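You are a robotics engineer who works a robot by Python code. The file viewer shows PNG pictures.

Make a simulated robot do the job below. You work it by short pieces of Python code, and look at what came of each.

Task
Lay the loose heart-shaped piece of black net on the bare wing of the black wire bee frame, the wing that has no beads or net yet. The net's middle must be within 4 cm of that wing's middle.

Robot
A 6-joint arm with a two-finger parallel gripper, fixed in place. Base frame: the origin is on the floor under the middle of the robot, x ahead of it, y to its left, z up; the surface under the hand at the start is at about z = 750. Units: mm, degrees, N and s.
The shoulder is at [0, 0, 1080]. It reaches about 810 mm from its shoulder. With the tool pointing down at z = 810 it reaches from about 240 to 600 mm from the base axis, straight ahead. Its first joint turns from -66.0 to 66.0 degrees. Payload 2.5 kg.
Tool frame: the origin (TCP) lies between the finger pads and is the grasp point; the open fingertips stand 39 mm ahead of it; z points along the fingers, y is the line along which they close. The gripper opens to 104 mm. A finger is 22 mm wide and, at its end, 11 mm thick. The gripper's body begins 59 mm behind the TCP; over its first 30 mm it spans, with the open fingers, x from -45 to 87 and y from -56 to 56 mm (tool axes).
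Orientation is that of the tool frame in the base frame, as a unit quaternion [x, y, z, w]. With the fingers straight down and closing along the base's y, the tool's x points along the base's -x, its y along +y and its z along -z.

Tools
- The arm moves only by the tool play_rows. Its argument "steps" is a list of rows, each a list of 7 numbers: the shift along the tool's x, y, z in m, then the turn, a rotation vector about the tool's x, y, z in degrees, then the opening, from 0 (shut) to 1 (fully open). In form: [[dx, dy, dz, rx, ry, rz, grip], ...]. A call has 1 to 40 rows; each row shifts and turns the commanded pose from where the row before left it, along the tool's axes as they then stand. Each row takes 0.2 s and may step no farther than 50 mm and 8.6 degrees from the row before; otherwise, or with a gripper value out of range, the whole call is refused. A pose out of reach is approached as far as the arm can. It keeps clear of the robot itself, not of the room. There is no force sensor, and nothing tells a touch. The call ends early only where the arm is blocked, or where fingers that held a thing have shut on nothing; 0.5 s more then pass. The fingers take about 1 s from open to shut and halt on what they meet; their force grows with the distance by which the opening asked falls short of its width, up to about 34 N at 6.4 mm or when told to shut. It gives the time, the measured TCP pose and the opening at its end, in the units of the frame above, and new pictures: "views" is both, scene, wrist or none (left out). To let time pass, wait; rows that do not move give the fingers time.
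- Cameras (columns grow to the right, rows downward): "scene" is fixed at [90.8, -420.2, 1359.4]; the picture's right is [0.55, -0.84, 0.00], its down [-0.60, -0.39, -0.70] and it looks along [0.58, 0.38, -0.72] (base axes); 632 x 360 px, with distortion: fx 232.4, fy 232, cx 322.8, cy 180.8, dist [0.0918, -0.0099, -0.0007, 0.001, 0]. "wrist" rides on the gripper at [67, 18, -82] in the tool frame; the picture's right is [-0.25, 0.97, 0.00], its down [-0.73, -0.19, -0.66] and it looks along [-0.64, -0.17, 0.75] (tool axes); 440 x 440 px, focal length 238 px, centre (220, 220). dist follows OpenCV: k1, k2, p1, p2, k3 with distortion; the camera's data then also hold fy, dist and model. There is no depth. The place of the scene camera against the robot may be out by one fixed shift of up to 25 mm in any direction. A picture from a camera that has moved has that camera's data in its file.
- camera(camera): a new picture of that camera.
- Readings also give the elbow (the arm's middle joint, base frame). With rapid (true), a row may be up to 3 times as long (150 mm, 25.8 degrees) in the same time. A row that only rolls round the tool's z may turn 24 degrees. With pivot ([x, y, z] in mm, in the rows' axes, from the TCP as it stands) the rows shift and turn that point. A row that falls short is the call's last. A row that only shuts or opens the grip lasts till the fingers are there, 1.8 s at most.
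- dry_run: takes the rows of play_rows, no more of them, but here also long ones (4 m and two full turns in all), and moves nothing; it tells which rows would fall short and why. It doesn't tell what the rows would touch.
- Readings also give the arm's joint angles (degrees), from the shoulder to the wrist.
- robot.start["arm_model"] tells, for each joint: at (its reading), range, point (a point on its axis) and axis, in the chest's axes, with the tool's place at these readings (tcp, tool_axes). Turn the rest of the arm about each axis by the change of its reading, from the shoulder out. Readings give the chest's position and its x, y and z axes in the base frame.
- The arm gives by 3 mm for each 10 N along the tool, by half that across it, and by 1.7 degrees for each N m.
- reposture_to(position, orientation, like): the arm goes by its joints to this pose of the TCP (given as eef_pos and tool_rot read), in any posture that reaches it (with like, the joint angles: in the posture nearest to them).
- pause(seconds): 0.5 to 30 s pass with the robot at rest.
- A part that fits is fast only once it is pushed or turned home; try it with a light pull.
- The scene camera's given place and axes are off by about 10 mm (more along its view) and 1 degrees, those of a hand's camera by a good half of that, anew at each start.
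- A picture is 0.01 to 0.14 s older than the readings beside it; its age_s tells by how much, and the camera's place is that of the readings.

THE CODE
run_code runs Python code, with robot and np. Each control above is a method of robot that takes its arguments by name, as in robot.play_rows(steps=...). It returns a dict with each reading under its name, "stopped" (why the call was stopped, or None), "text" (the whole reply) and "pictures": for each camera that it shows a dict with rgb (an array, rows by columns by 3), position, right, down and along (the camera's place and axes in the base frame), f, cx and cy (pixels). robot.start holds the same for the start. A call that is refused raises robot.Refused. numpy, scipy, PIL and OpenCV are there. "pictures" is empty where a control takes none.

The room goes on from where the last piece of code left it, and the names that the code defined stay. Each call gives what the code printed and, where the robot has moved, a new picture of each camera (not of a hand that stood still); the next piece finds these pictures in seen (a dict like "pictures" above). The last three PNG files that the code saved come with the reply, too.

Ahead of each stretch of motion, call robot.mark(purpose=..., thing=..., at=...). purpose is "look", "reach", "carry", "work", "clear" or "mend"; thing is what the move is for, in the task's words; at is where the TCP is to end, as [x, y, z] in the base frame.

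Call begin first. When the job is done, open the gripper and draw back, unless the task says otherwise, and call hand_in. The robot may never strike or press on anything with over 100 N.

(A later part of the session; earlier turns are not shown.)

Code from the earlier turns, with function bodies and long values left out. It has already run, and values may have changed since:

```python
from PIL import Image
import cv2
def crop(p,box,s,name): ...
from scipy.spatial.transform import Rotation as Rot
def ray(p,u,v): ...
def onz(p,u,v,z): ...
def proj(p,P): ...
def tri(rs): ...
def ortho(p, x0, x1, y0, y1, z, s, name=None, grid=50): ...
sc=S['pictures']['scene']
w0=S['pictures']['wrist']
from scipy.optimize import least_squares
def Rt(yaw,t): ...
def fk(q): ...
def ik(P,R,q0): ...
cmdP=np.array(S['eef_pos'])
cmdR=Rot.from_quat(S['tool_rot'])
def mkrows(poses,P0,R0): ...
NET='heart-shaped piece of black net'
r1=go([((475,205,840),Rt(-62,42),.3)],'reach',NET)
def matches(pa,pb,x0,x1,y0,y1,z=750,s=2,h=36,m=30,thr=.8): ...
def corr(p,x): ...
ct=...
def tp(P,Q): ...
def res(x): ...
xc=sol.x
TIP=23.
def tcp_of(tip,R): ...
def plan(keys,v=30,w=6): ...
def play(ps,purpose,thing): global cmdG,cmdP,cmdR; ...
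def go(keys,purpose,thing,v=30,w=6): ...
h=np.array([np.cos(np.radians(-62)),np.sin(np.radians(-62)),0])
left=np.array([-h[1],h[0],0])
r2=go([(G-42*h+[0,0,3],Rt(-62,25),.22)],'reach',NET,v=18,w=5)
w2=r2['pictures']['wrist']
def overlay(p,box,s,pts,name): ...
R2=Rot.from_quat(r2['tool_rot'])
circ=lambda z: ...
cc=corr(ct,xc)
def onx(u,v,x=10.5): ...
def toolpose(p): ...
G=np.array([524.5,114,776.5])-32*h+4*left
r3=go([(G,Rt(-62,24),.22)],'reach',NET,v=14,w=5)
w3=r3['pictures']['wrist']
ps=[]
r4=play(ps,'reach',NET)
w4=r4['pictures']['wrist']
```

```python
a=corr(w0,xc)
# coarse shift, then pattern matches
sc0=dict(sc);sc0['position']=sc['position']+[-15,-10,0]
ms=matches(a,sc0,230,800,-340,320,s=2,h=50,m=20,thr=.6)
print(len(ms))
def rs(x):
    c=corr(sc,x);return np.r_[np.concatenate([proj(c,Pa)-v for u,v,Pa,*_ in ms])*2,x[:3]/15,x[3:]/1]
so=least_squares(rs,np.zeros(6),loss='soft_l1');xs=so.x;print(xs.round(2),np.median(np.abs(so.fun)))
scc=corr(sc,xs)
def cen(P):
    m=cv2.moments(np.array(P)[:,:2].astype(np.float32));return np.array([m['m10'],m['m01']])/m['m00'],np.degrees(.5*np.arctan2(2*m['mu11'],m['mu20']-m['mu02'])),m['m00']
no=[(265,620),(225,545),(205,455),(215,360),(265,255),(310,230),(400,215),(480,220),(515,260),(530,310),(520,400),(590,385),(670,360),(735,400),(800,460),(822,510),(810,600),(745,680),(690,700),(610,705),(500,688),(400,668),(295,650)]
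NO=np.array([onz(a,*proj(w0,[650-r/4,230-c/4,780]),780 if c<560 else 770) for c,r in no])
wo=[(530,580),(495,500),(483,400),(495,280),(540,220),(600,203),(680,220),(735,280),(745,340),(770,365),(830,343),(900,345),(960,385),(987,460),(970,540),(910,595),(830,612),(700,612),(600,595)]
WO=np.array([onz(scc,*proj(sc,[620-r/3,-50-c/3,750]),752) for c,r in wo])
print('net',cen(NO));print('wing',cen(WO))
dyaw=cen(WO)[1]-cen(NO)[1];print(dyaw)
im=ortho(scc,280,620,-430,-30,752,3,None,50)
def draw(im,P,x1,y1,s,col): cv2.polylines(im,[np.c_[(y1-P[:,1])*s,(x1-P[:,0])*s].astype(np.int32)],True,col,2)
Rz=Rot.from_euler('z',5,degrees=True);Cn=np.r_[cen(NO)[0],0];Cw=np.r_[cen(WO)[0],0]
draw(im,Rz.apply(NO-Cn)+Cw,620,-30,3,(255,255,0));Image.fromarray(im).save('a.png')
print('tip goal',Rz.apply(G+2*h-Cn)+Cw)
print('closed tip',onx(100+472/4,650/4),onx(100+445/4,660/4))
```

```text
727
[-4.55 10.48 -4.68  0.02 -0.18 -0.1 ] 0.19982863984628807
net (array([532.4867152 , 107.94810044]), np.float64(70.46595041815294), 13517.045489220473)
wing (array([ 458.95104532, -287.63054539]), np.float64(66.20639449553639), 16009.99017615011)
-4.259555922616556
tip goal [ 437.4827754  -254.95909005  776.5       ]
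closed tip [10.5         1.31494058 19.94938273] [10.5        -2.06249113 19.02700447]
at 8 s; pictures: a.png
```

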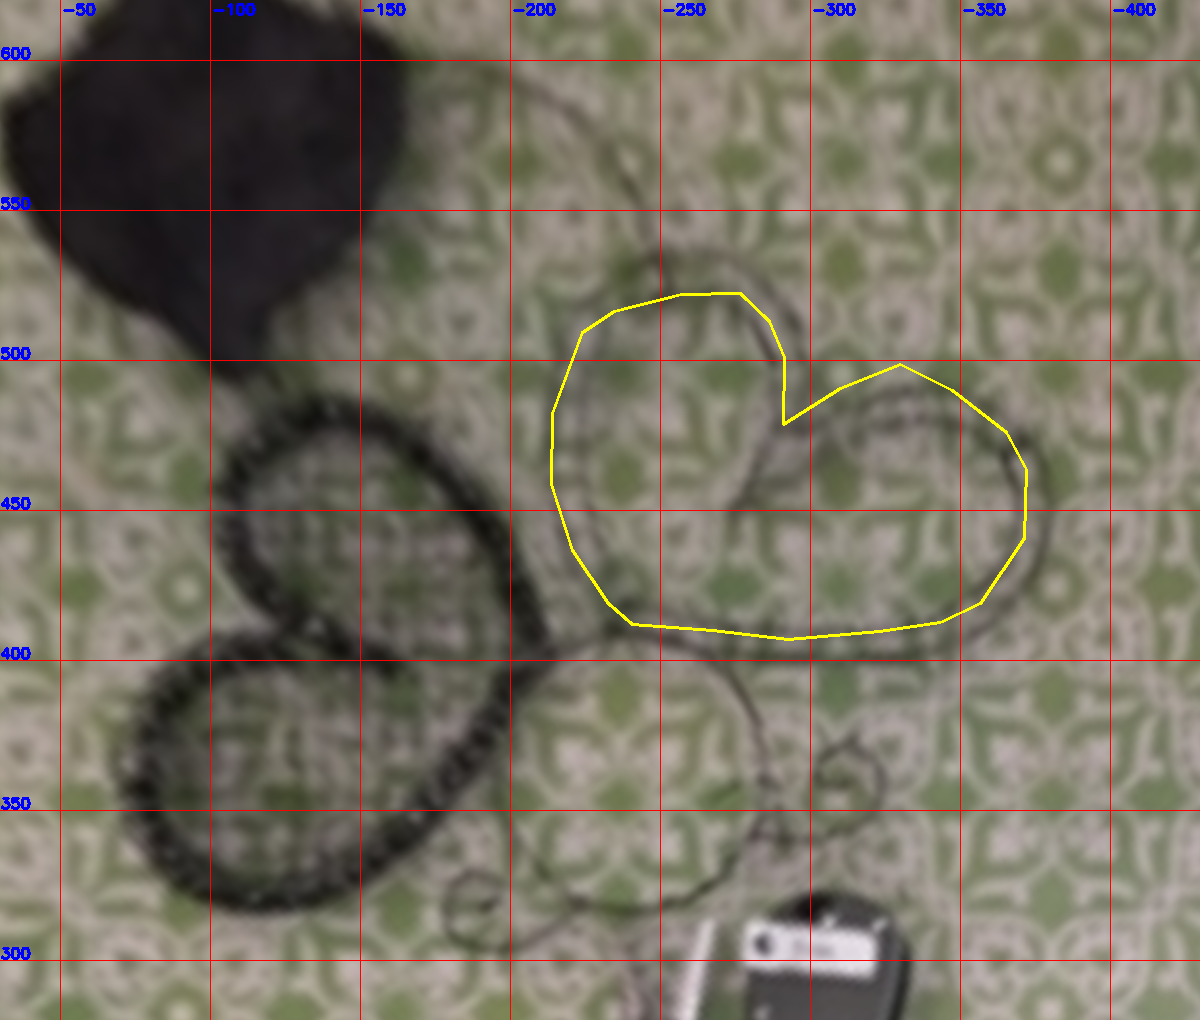

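```python
print('notch',tri([ray(scc,240+485/7,130+645/7),ray(a,145/5,60+437/5)]))
Image.fromarray(np.hstack([ortho(a,300,550,-320,-50,756,2.6,None,50),ortho(scc,300,550,-320,-50,756,2.6,None,50)])).save('a.png')
T=G+2*h-Cn+Cw;print(T)
tz=lambda z,d=0:np.r_[(T+d*h)[:2],z]
keys=[((512,135,845),Rt(-62,16),0),((490,0,870),Rt(-62,17),0),((450,-215,860),Rt(-62,16),0),(tz(822),Rt(-62,16),0),(tz(800),Rt(-62,16),0),(tz(780,10),Rt(-62,45),.3),(tz(780,-25),Rt(-62,45),.3),(tz(900,-100),Rt(-62,55),1)]
print(robot.dry_run(steps=mkrows([(tcp_of(k[0],k[1]),k[1],k[2]) for k in keys],cmdP,cmdR))['text'])
q=np.array(r4['joint angles'])
for k in keys:
    q=ik(tcp_of(k[0],k[1]),k[1],q);print(q.round(0),fk(q)[2][5].round(0))
```

```text
notch (array([ 397.96054575, -160.68486001,  753.42134751]), [np.float64(0.40141616107411043), np.float64(0.40141616107387895)])
[ 440.41197361 -253.2123318   776.5       ]
every row is in reach
[ -39.   82.   -0.   58. -103.  102.   19.] [408. 332. 909.]
[ -27.   67.    0.   93. -111.   88.   44.] [386. 196. 938.]
[   3.   65.   -0.  113. -146.   87.   63.] [346. -18. 924.]
[  10.   72.    0.  110. -154.   90.   65.] [336. -57. 886.]
[  10.   76.    0.  107. -155.   90.   66.] [336. -57. 864.]
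[  18.   63.   -0.  105. -137.   44.   66.] [ 368. -117.  944.]
[  14.   62.    0.  111. -139.   48.   70.] [352. -87. 944.]
[   8.   36.    0.  124. -102.   32.   44.] [ 331.  -48. 1090.]
at 8 s; pictures: scene, wrist, a.png
```

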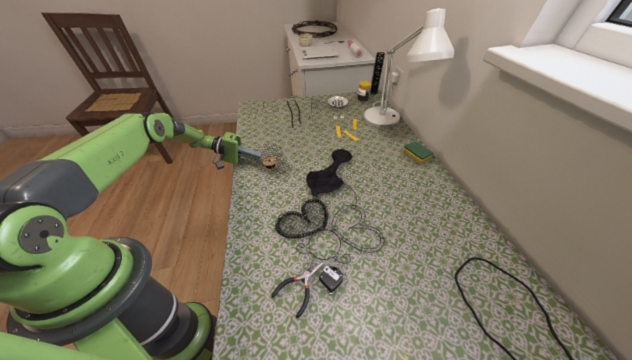

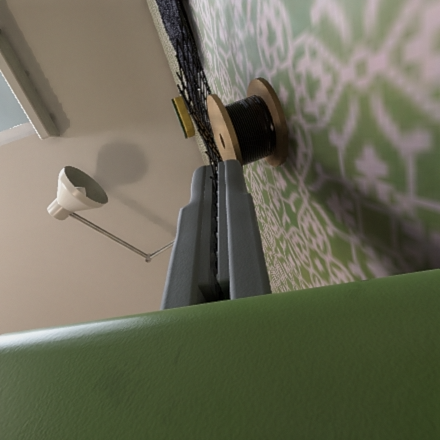

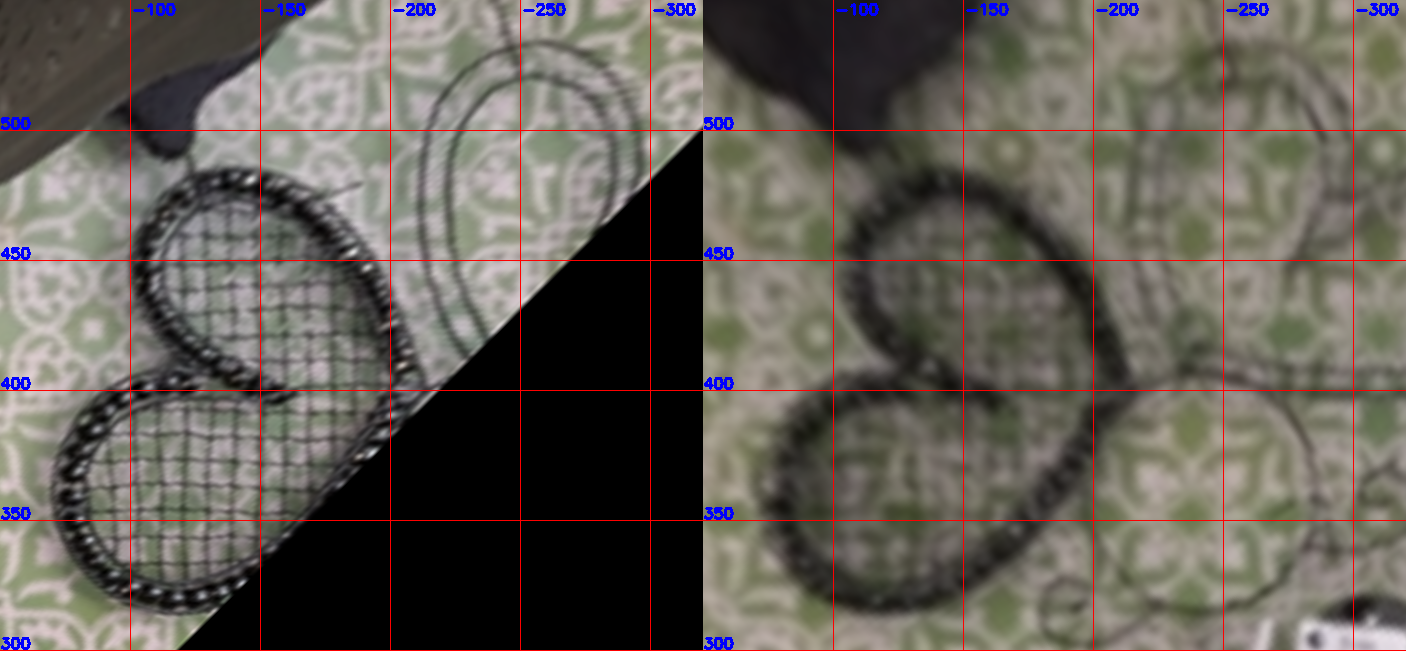

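```python
r5=go([((511,130,845),Rt(-62,16),0,25),((489,0,872),Rt(-62,16),0,38),((451,-200,860),Rt(-62,16),0,38),(tz(825,2),Rt(-62,16),0,25)],'carry',NET)
w5=r5['pictures']['wrist'];s5=r5['pictures']['scene']
crop(w5,(100,0,400,300),4,'a.png')
crop(s5,(260,150,420,290),7,'b.png')
```

```text
t: 11.9
eef_pos: [433.0, -235.7, 831.5]
tool_rot: [-0.192, 0.774, -0.585, 0.144]
opening: 1.2
joint angles: [9.7, 71.6, 0.0, 109.6, -154.0, 89.1, 64.6]
elbow: [315.1, -54.4, 1155.4]
joints allow a turn about the tool's z of: [100.0, -230.0]
chest position: [-0.1, 0.7, 1079.9]
chest axes: [[1.0, 0.0, 0.0], [0.0, 1.0, 0.0], [0.0, 0.0, 1.0]]
cmd [ 431.  -235.5  831.3] tip [ 443.3 -255.3  825.2] rot err [-0.17  0.02 -0.21]
at 12 s; pictures: scene, wrist, a.png, b.png
```

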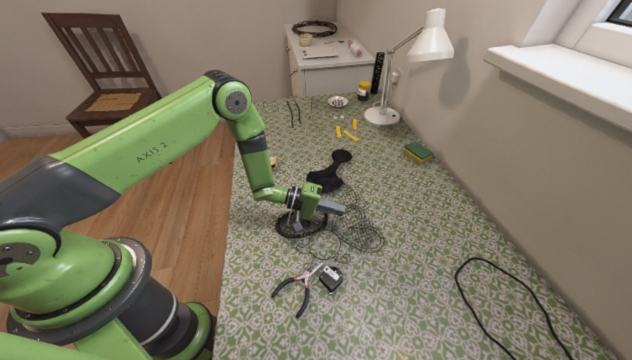

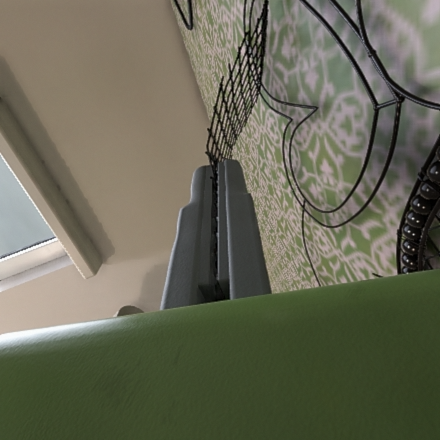

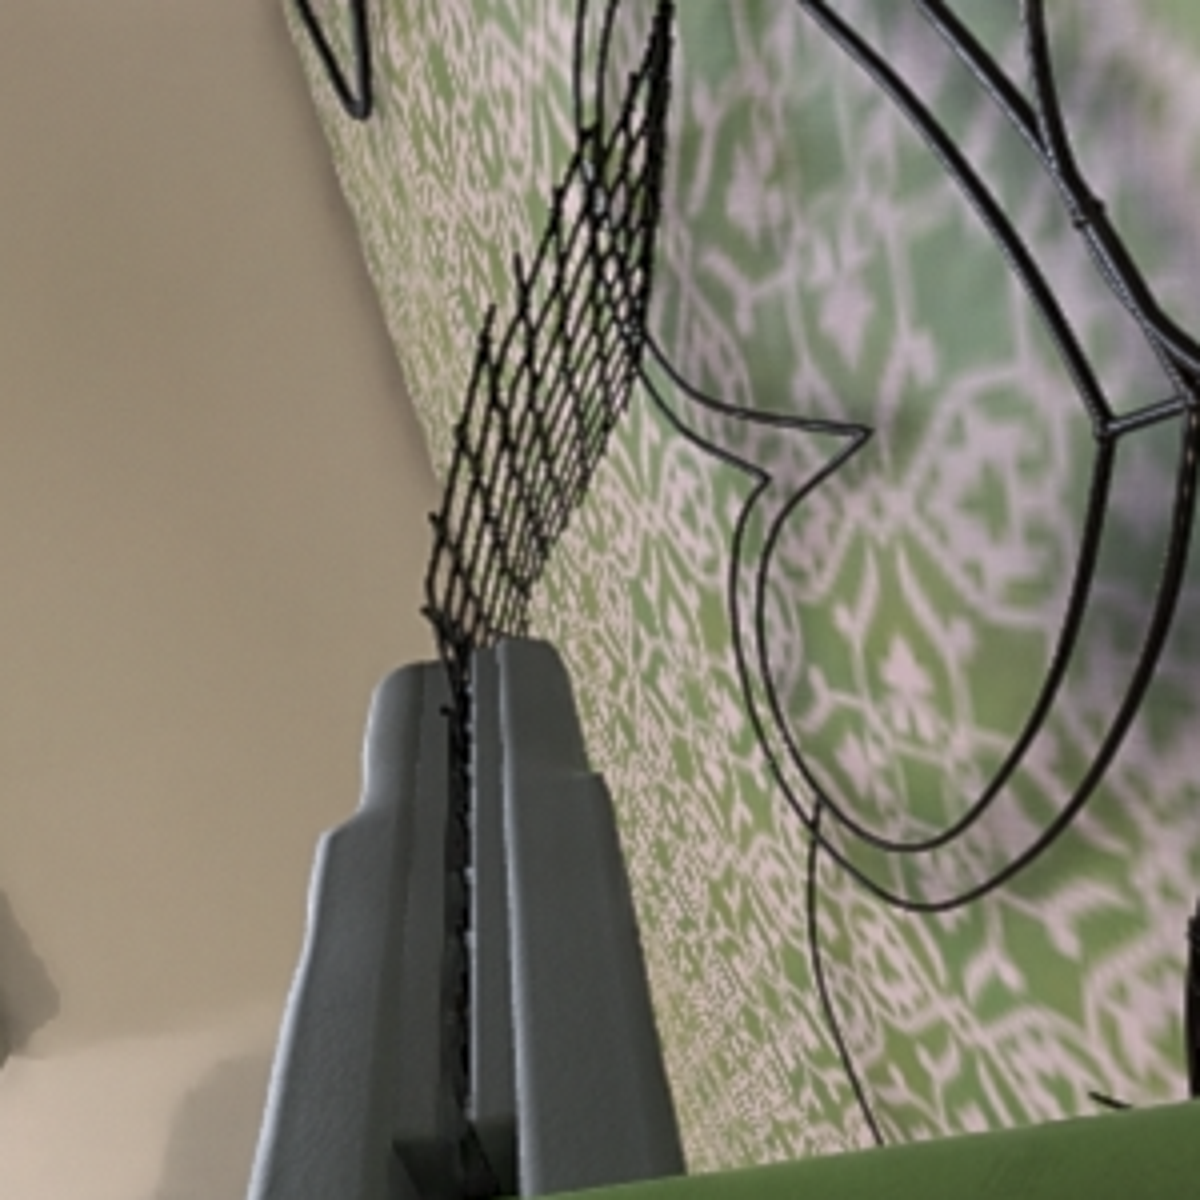

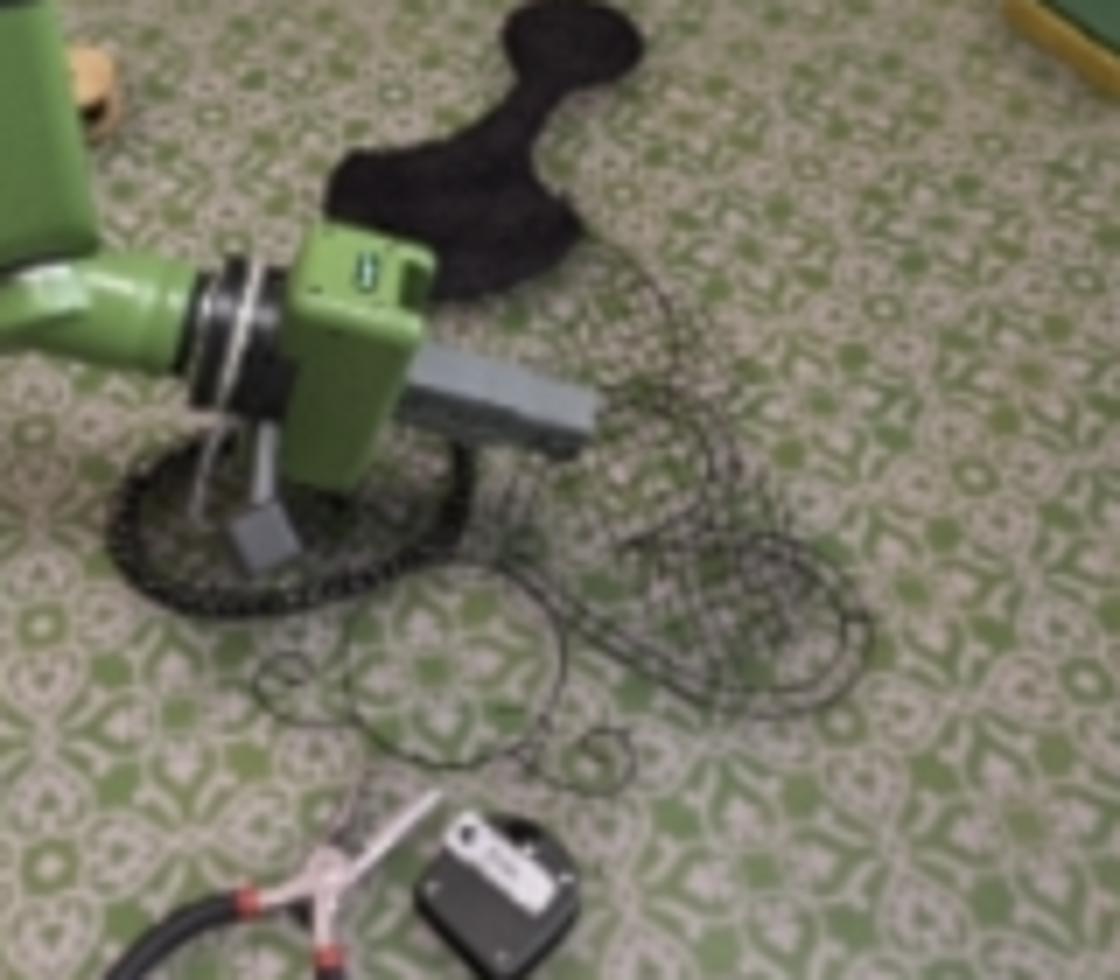

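```python
c5=corr(w5,xc);s5c=corr(s5,xs)
def diffim(p,ref):
    A=np.asarray(p['rgb']).astype(np.float32).mean(2);B=np.mean([np.asarray(r['rgb']).astype(np.float32).mean(2) for r in ref],0)
    D=A/(B+1);D/=np.median(D[200:330,390:450]);q=dict(p);q['rgb']=np.repeat(np.clip((D-.45)/.65*255,0,255)[...,None],3,2).astype(np.uint8);return q
refs=[sc,r1['pictures']['scene'],r2['pictures']['scene'],r3['pictures']['scene']]
crop(diffim(s5,refs),(320,180,400,260),12,'a.png')
Image.fromarray(np.hstack([ortho(c5,380,560,-400,-180,752,3,None,50),ortho(scc,380,560,-400,-180,752,3,None,50)])).save('b.png')
crop(w5,(190,0,300,170),7,'c.png')
for uv in[(372,245),(377,240),(377,232),(365,247),(358,243)]:
    print(uv,[(z,onz(s5c,*uv,z)[:2].round(0),proj(c5,onz(s5c,*uv,z)).round(0)) for z in(752,760,770)])
```

```text
(372, 245) [(752, array([ 435., -353.]), array([269.,  20.])), (760, array([ 430., -354.]), array([258.,  15.])), (770, array([ 424., -355.]), array([243.,   8.]))]
(377, 240) [(752, array([ 457., -358.]), array([263.,  51.])), (760, array([ 452., -359.]), array([253.,  46.])), (770, array([ 446., -360.]), array([240.,  41.]))]
(377, 232) [(752, array([ 482., -347.]), array([266.,  88.])), (760, array([ 476., -348.]), array([258.,  84.])), (770, array([ 470., -350.]), array([246.,  80.]))]
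(365, 247) [(752, array([ 418., -339.]), array([282.,  -1.])), (760, array([ 414., -341.]), array([270.,  -7.])), (770, array([ 408., -342.]), array([253., -16.]))]
(358, 243) [(752, array([ 418., -317.]), array([300.,  19.])), (760, array([ 414., -319.]), array([287.,  12.])), (770, array([ 408., -321.]), array([270.,   3.]))]
at 12 s; pictures: a.png, b.png, c.png
```

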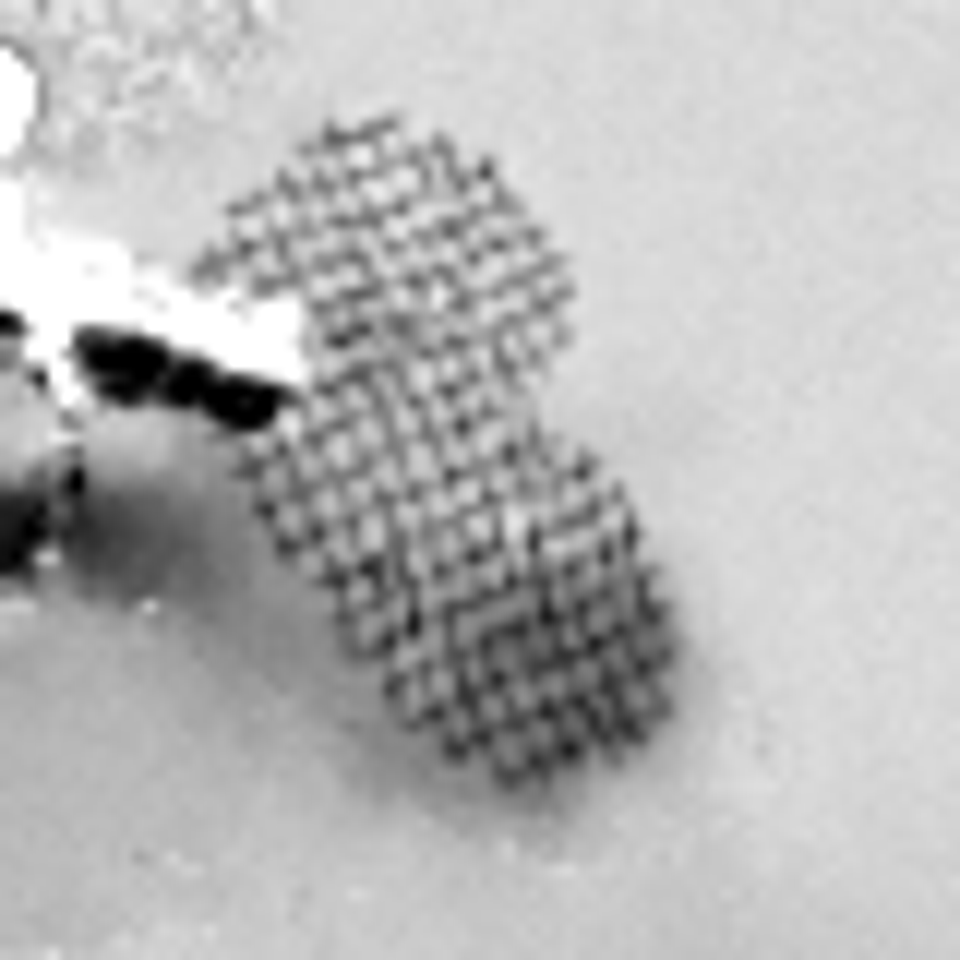

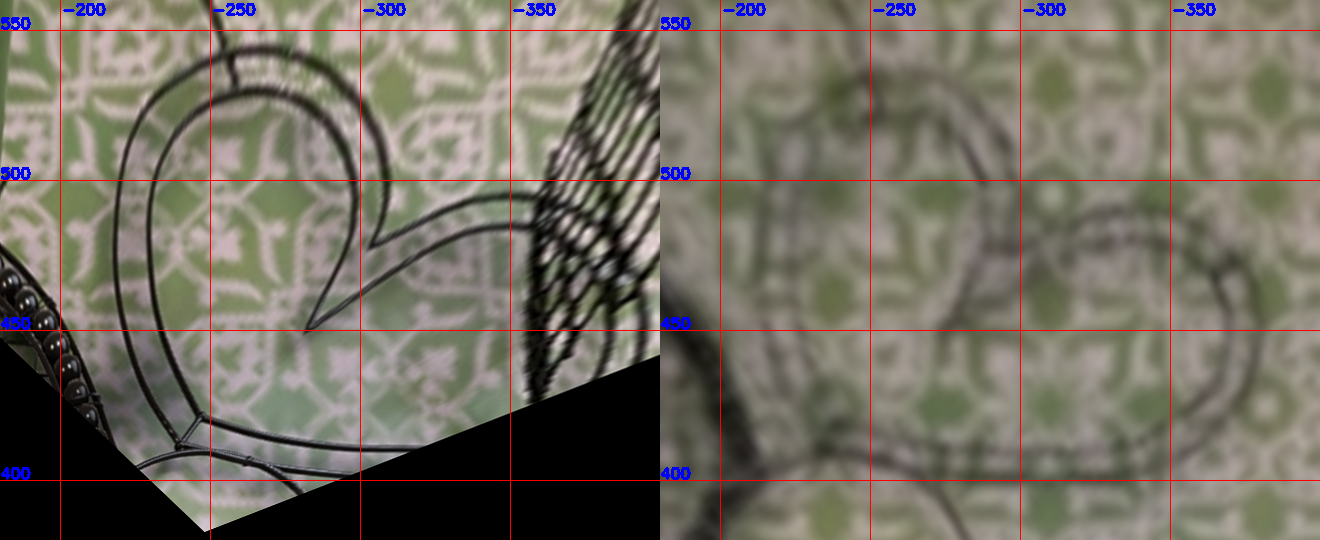

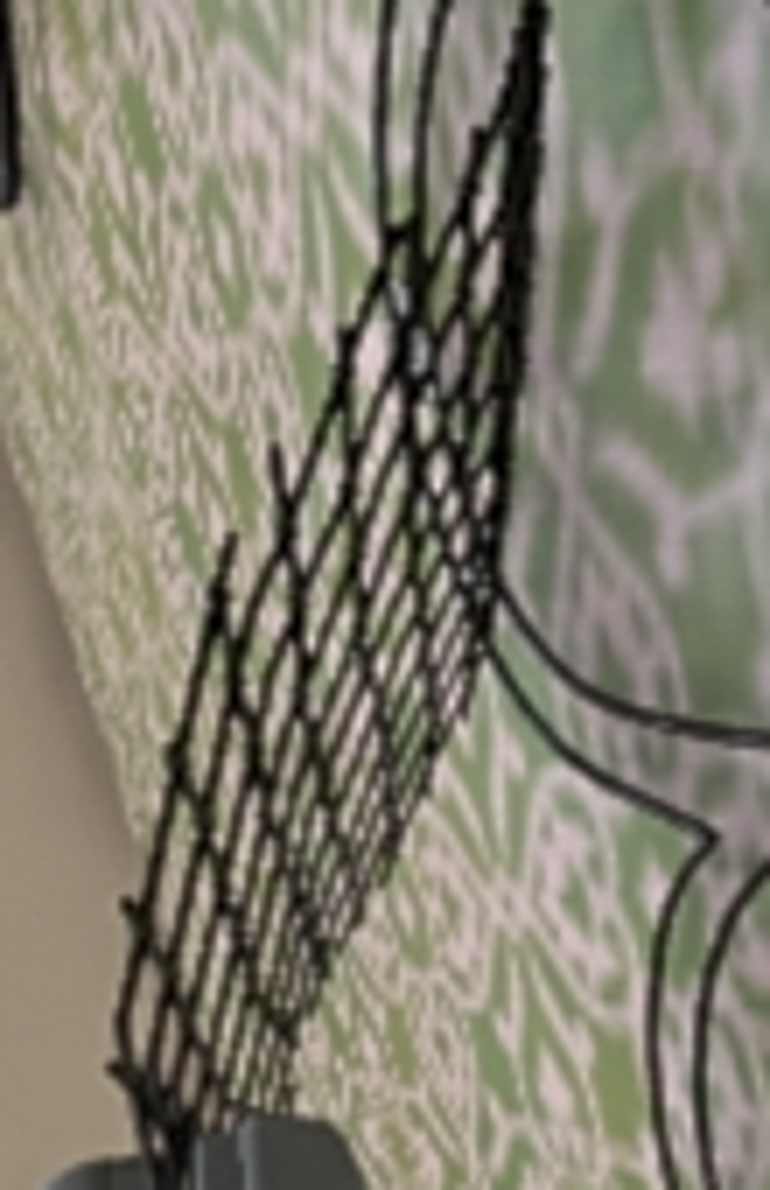

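```python
T=np.array([441.5,-259.,0])
r6=go([(tz(799,-1),Rt(-62,18),0),(tz(778,2),Rt(-62,29),0)],'carry',NET,v=11,w=4)
w6=r6['pictures']['wrist'];s6=r6['pictures']['scene']
crop(w6,(80,0,380,300),4,'a.png')
crop(diffim(s6,refs),(310,180,400,265),11,'b.png')
```

```text
t: 13.9
eef_pos: [434.1, -243.7, 791.8]
tool_rot: [-0.198, 0.832, -0.502, 0.129]
opening: 2.3
joint angles: [12.8, 71.7, 0.0, 106.5, -149.9, 72.1, 69.3]
elbow: [315.3, -70.7, 1155.5]
joints allow a turn about the tool's z of: [100.0, -240.0]
chest position: [-0.2, 0.8, 1079.9]
chest axes: [[1.0, 0.0, 0.0001], [0.0, 1.0, -0.0001], [-0.0001, 0.0001, 1.0]]
cmd [ 433.  -243.   789.2] tip [ 443.6 -261.7  781.2] rot err [-0.85 -1.47 -0.69]
at 14 s; pictures: scene, wrist, a.png, b.png
```

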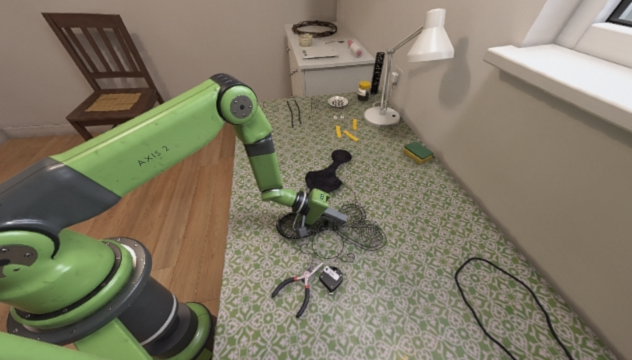

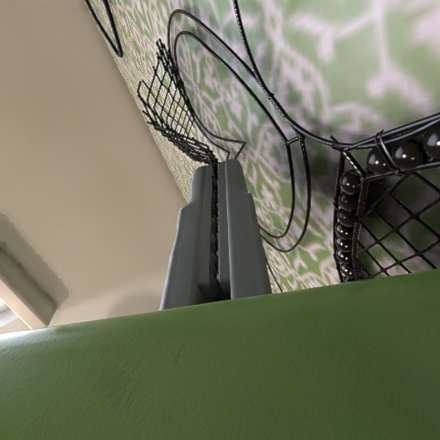

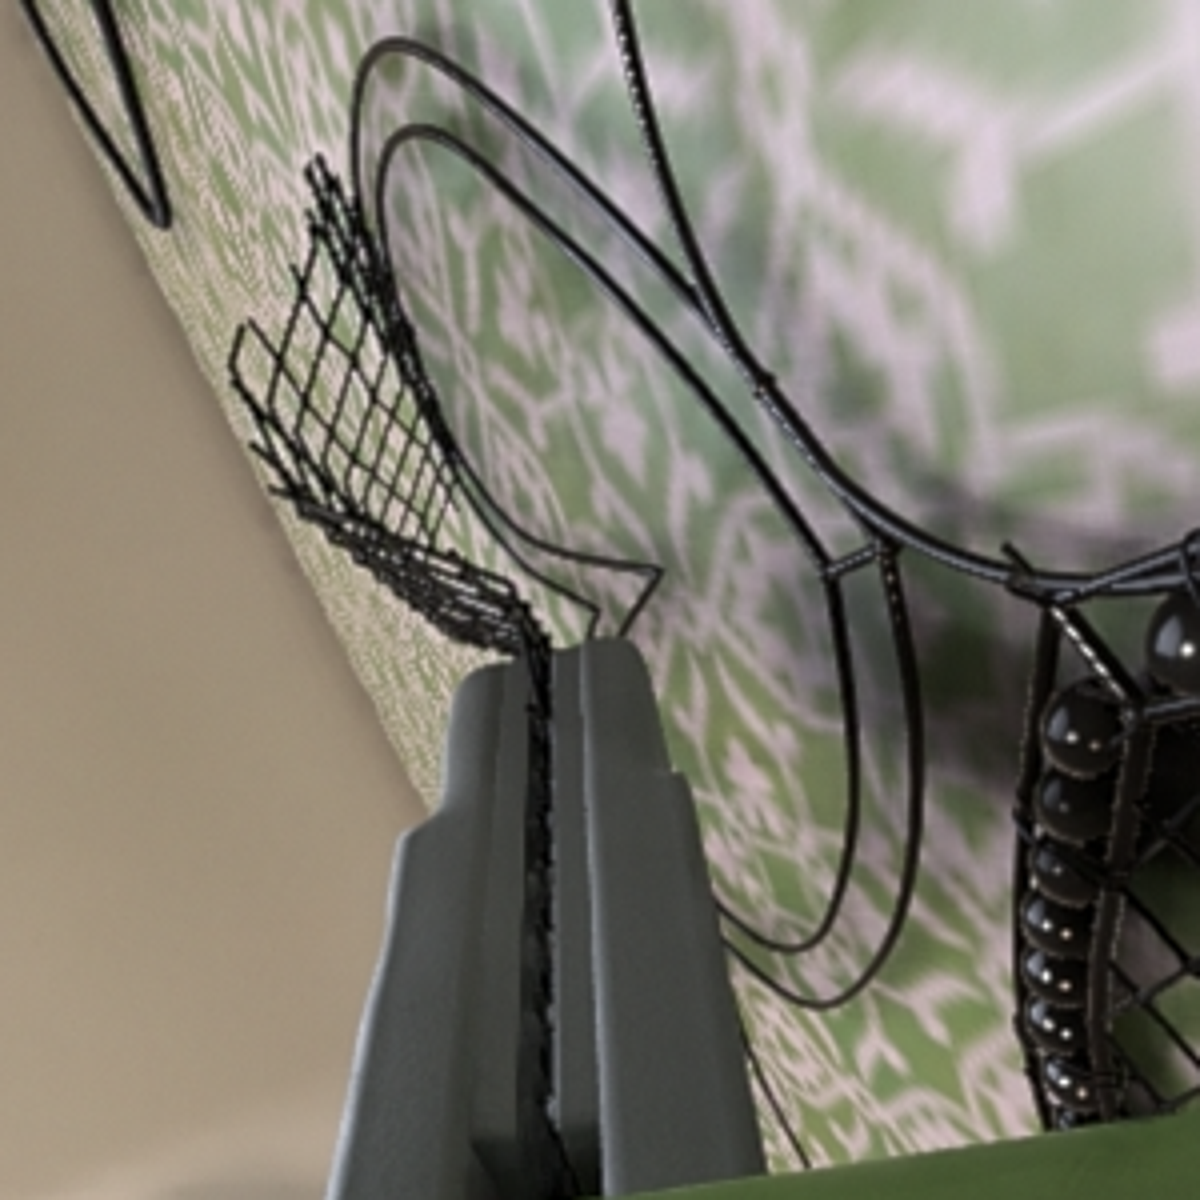

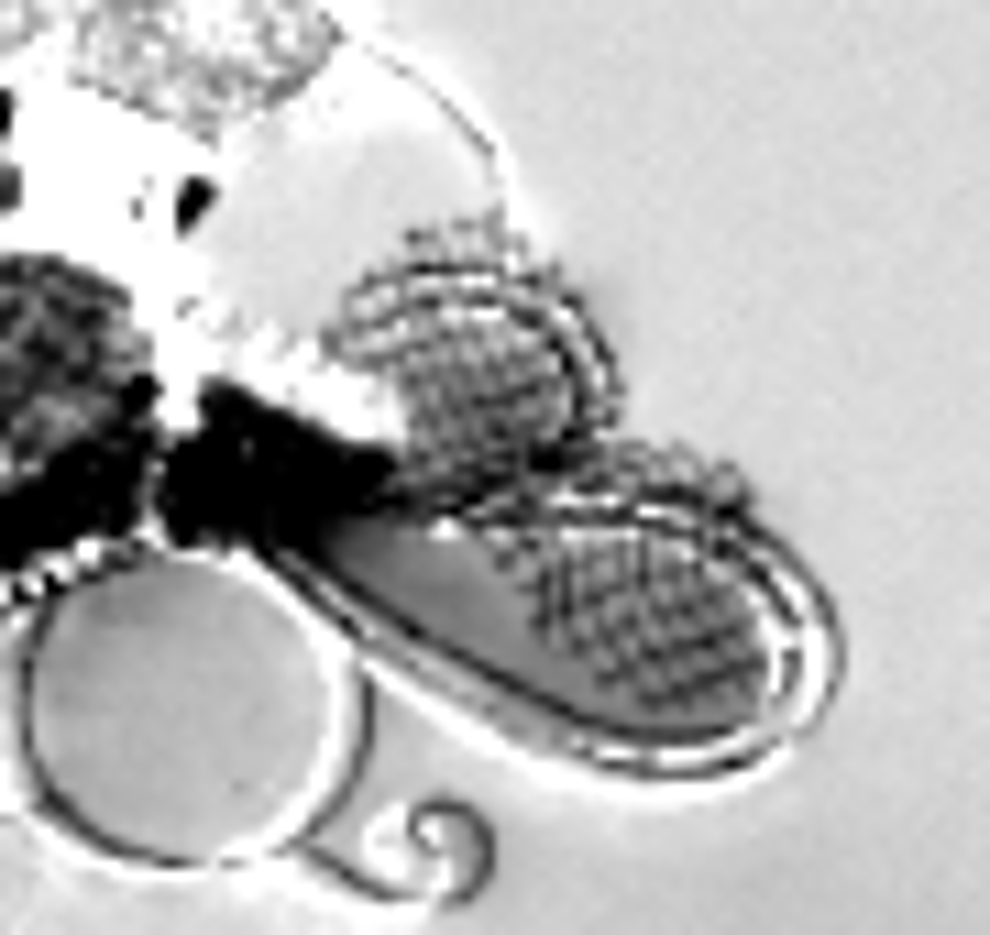

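```python
r7=play([(cmdP,cmdR,.24)],'clear',NET)
w7=r7['pictures']['wrist'];s7=r7['pictures']['scene']
crop(w7,(80,0,380,300),4,'a.png')
crop(diffim(s7,refs),(310,180,400,265),11,'b.png')
Image.fromarray(np.hstack([ortho(scc,280,800,-420,0,752,1.7,None,50),ortho(corr(s7,xs),280,800,-420,0,752,1.7,None,50)])).save('c.png')
```

```text
t: 14.6
eef_pos: [434.0, -242.9, 789.2]
tool_rot: [-0.207, 0.836, -0.492, 0.125]
opening: 24.9
joint angles: [13.2, 71.4, 0.0, 106.6, -149.7, 70.2, 69.2]
elbow: [312.8, -72.9, 1159.5]
joints allow a turn about the tool's z of: [100.0, -240.0]
chest position: [-0.1, 0.7, 1079.9]
chest axes: [[1.0, 0.0, 0.0], [0.0, 1.0, 0.0], [0.0, 0.0, 1.0]]
cmd [ 433.  -243.   789.2] tip [ 443.5 -260.6  778.1] rot err [ 0.12 -0.28 -0.01]
at 15 s; pictures: scene, wrist, a.png, b.png, c.png
```

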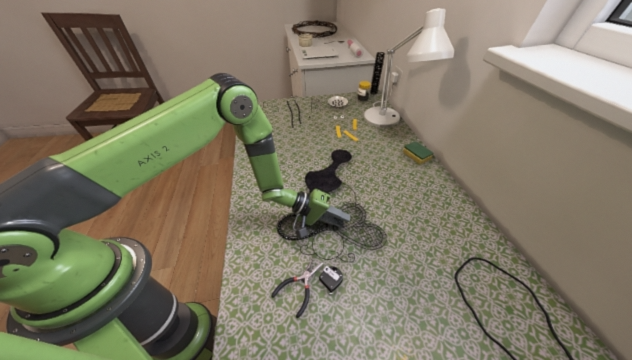

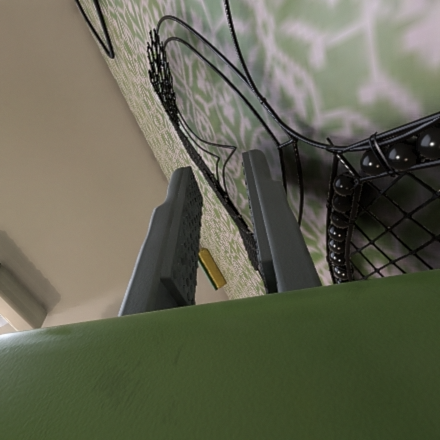

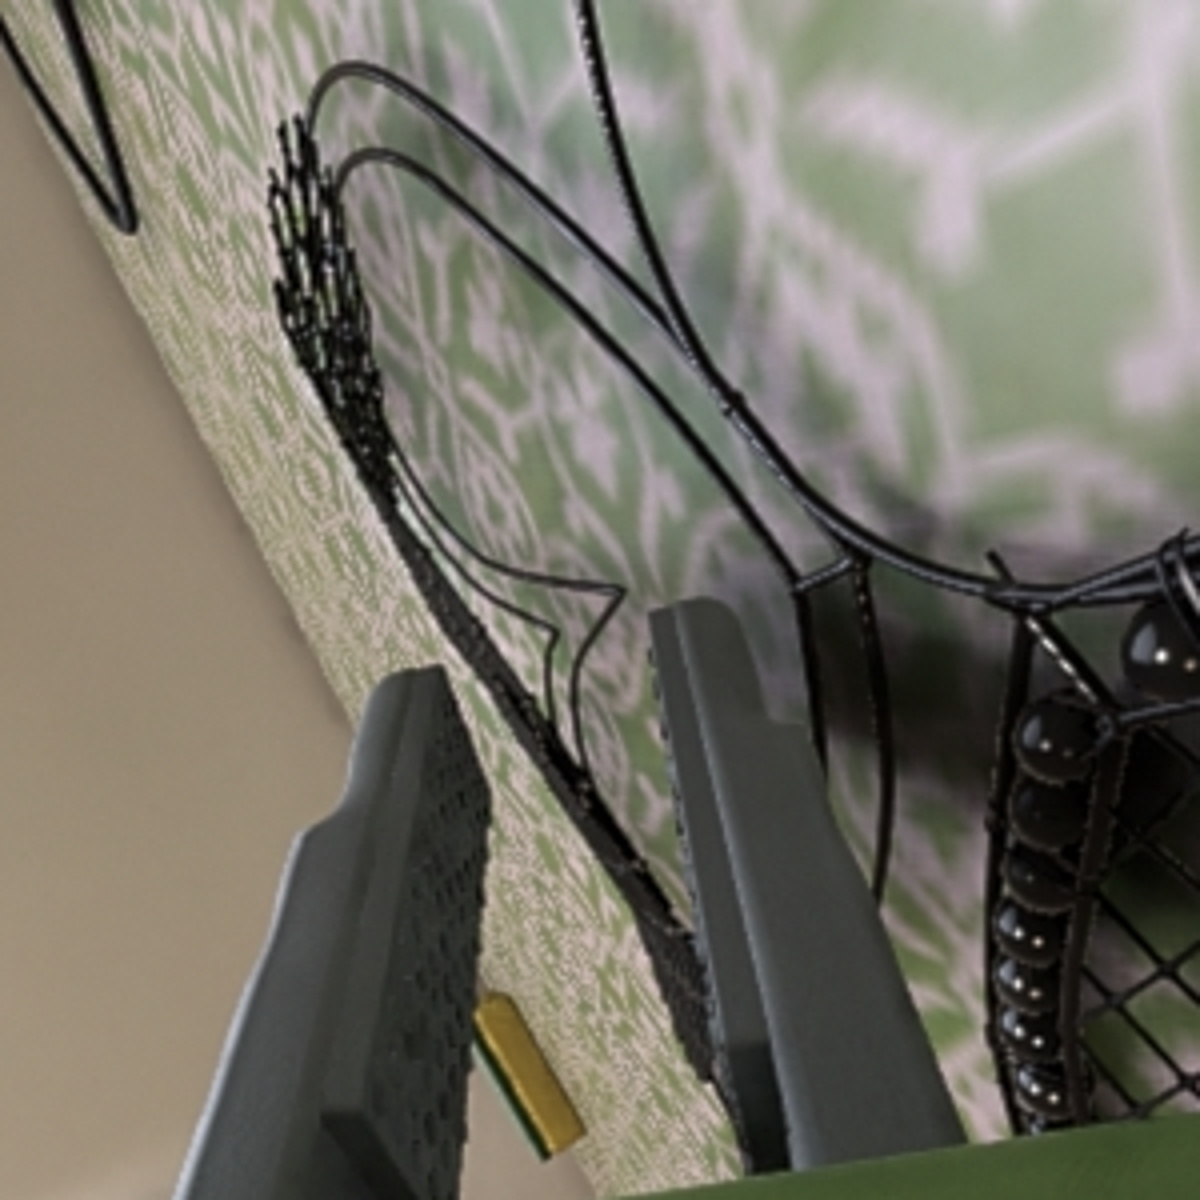

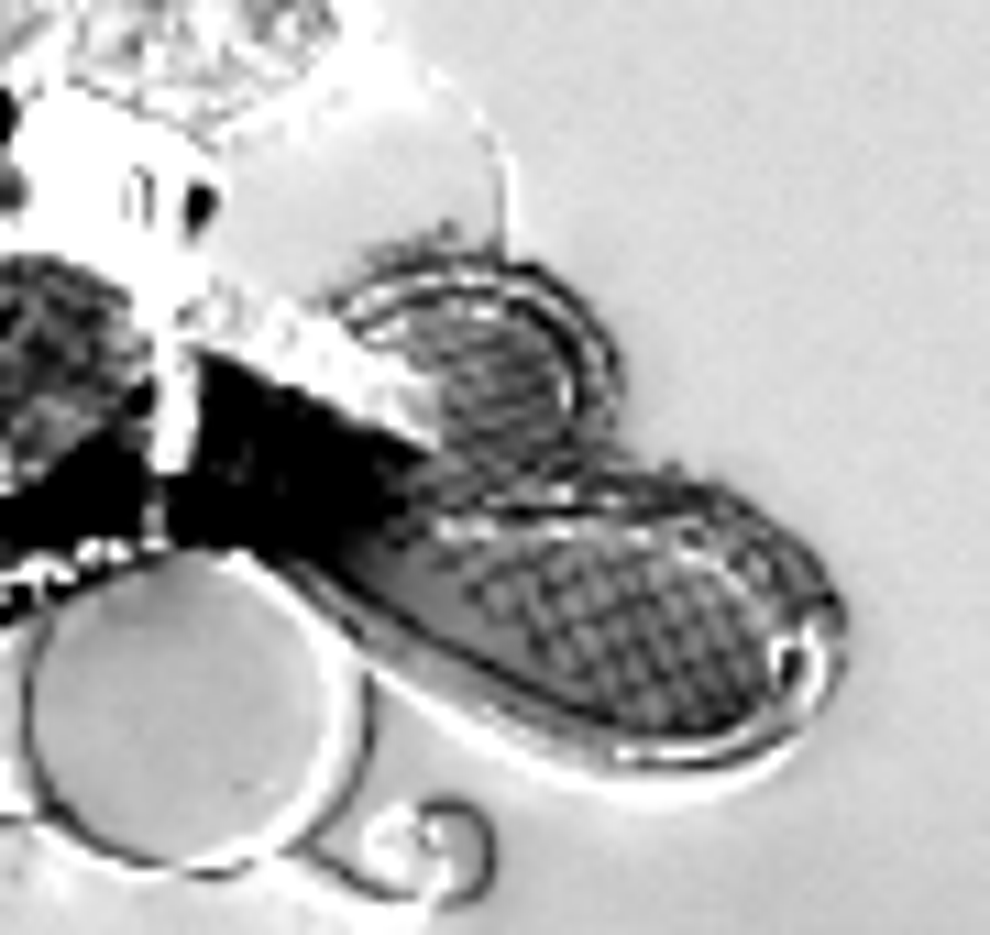

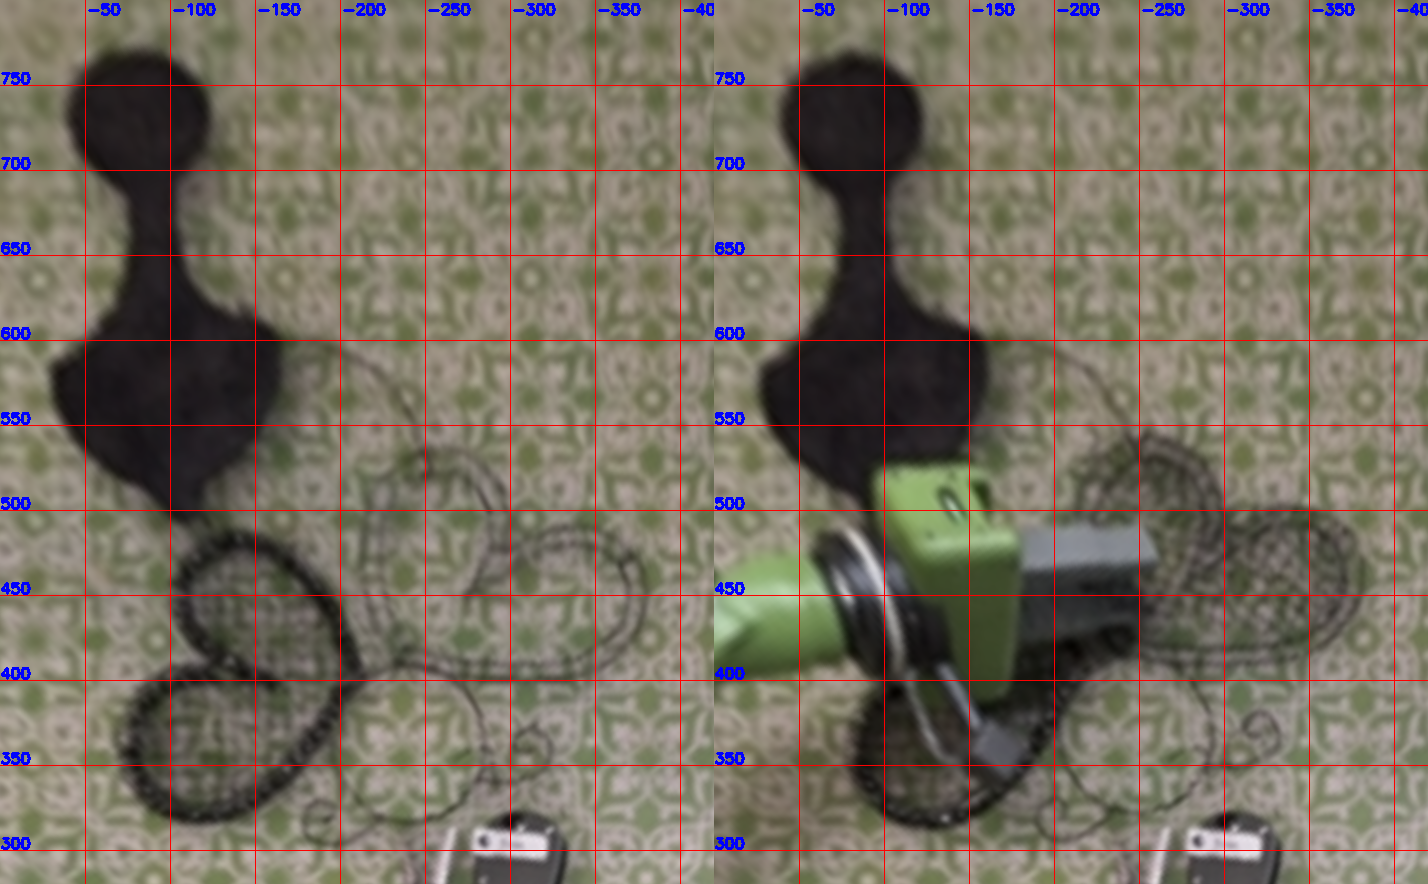

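```python
L0=cmdP+cmdR.apply([0,13.3,TIP])
def key(back,z,t,g):
    R=Rt(-62,t);L=np.r_[(L0-back*h)[:2],z];o=g*104
    return (L-R.apply([0,o/2+.85,19.3+.19*o-TIP]),R,g)
r8=go([key(16,768,41,.26),key(30,771,45,.28),key(48,780,47,.30)],'clear',NET,v=12,w=5)
w8=r8['pictures']['wrist'];s8=r8['pictures']['scene']
crop(w8,(60,0,360,320),4,'a.png')
crop(s8,(260,150,420,290),7,'b.png')
```

```text
t: 16.8
eef_pos: [416.3, -207.2, 809.8]
tool_rot: [-0.225, 0.903, -0.357, 0.089]
opening: 31.8
joint angles: [13.2, 59.0, 0.0, 113.8, -136.2, 44.9, 69.7]
elbow: [288.6, -67.0, 1226.2]
joints allow a turn about the tool's z of: [100.0, -240.0]
chest position: [-0.1, 0.7, 1079.9]
chest axes: [[1.0, 0.0, 0.0], [0.0, 1.0, 0.0], [0.0, 0.0, 1.0]]
cmd [ 414.4 -208.1  809.7] tip [ 423.7 -221.1  793. ] rot err [-0.12 -0.07 -0.02]
at 17 s; pictures: scene, wrist, a.png, b.png
```

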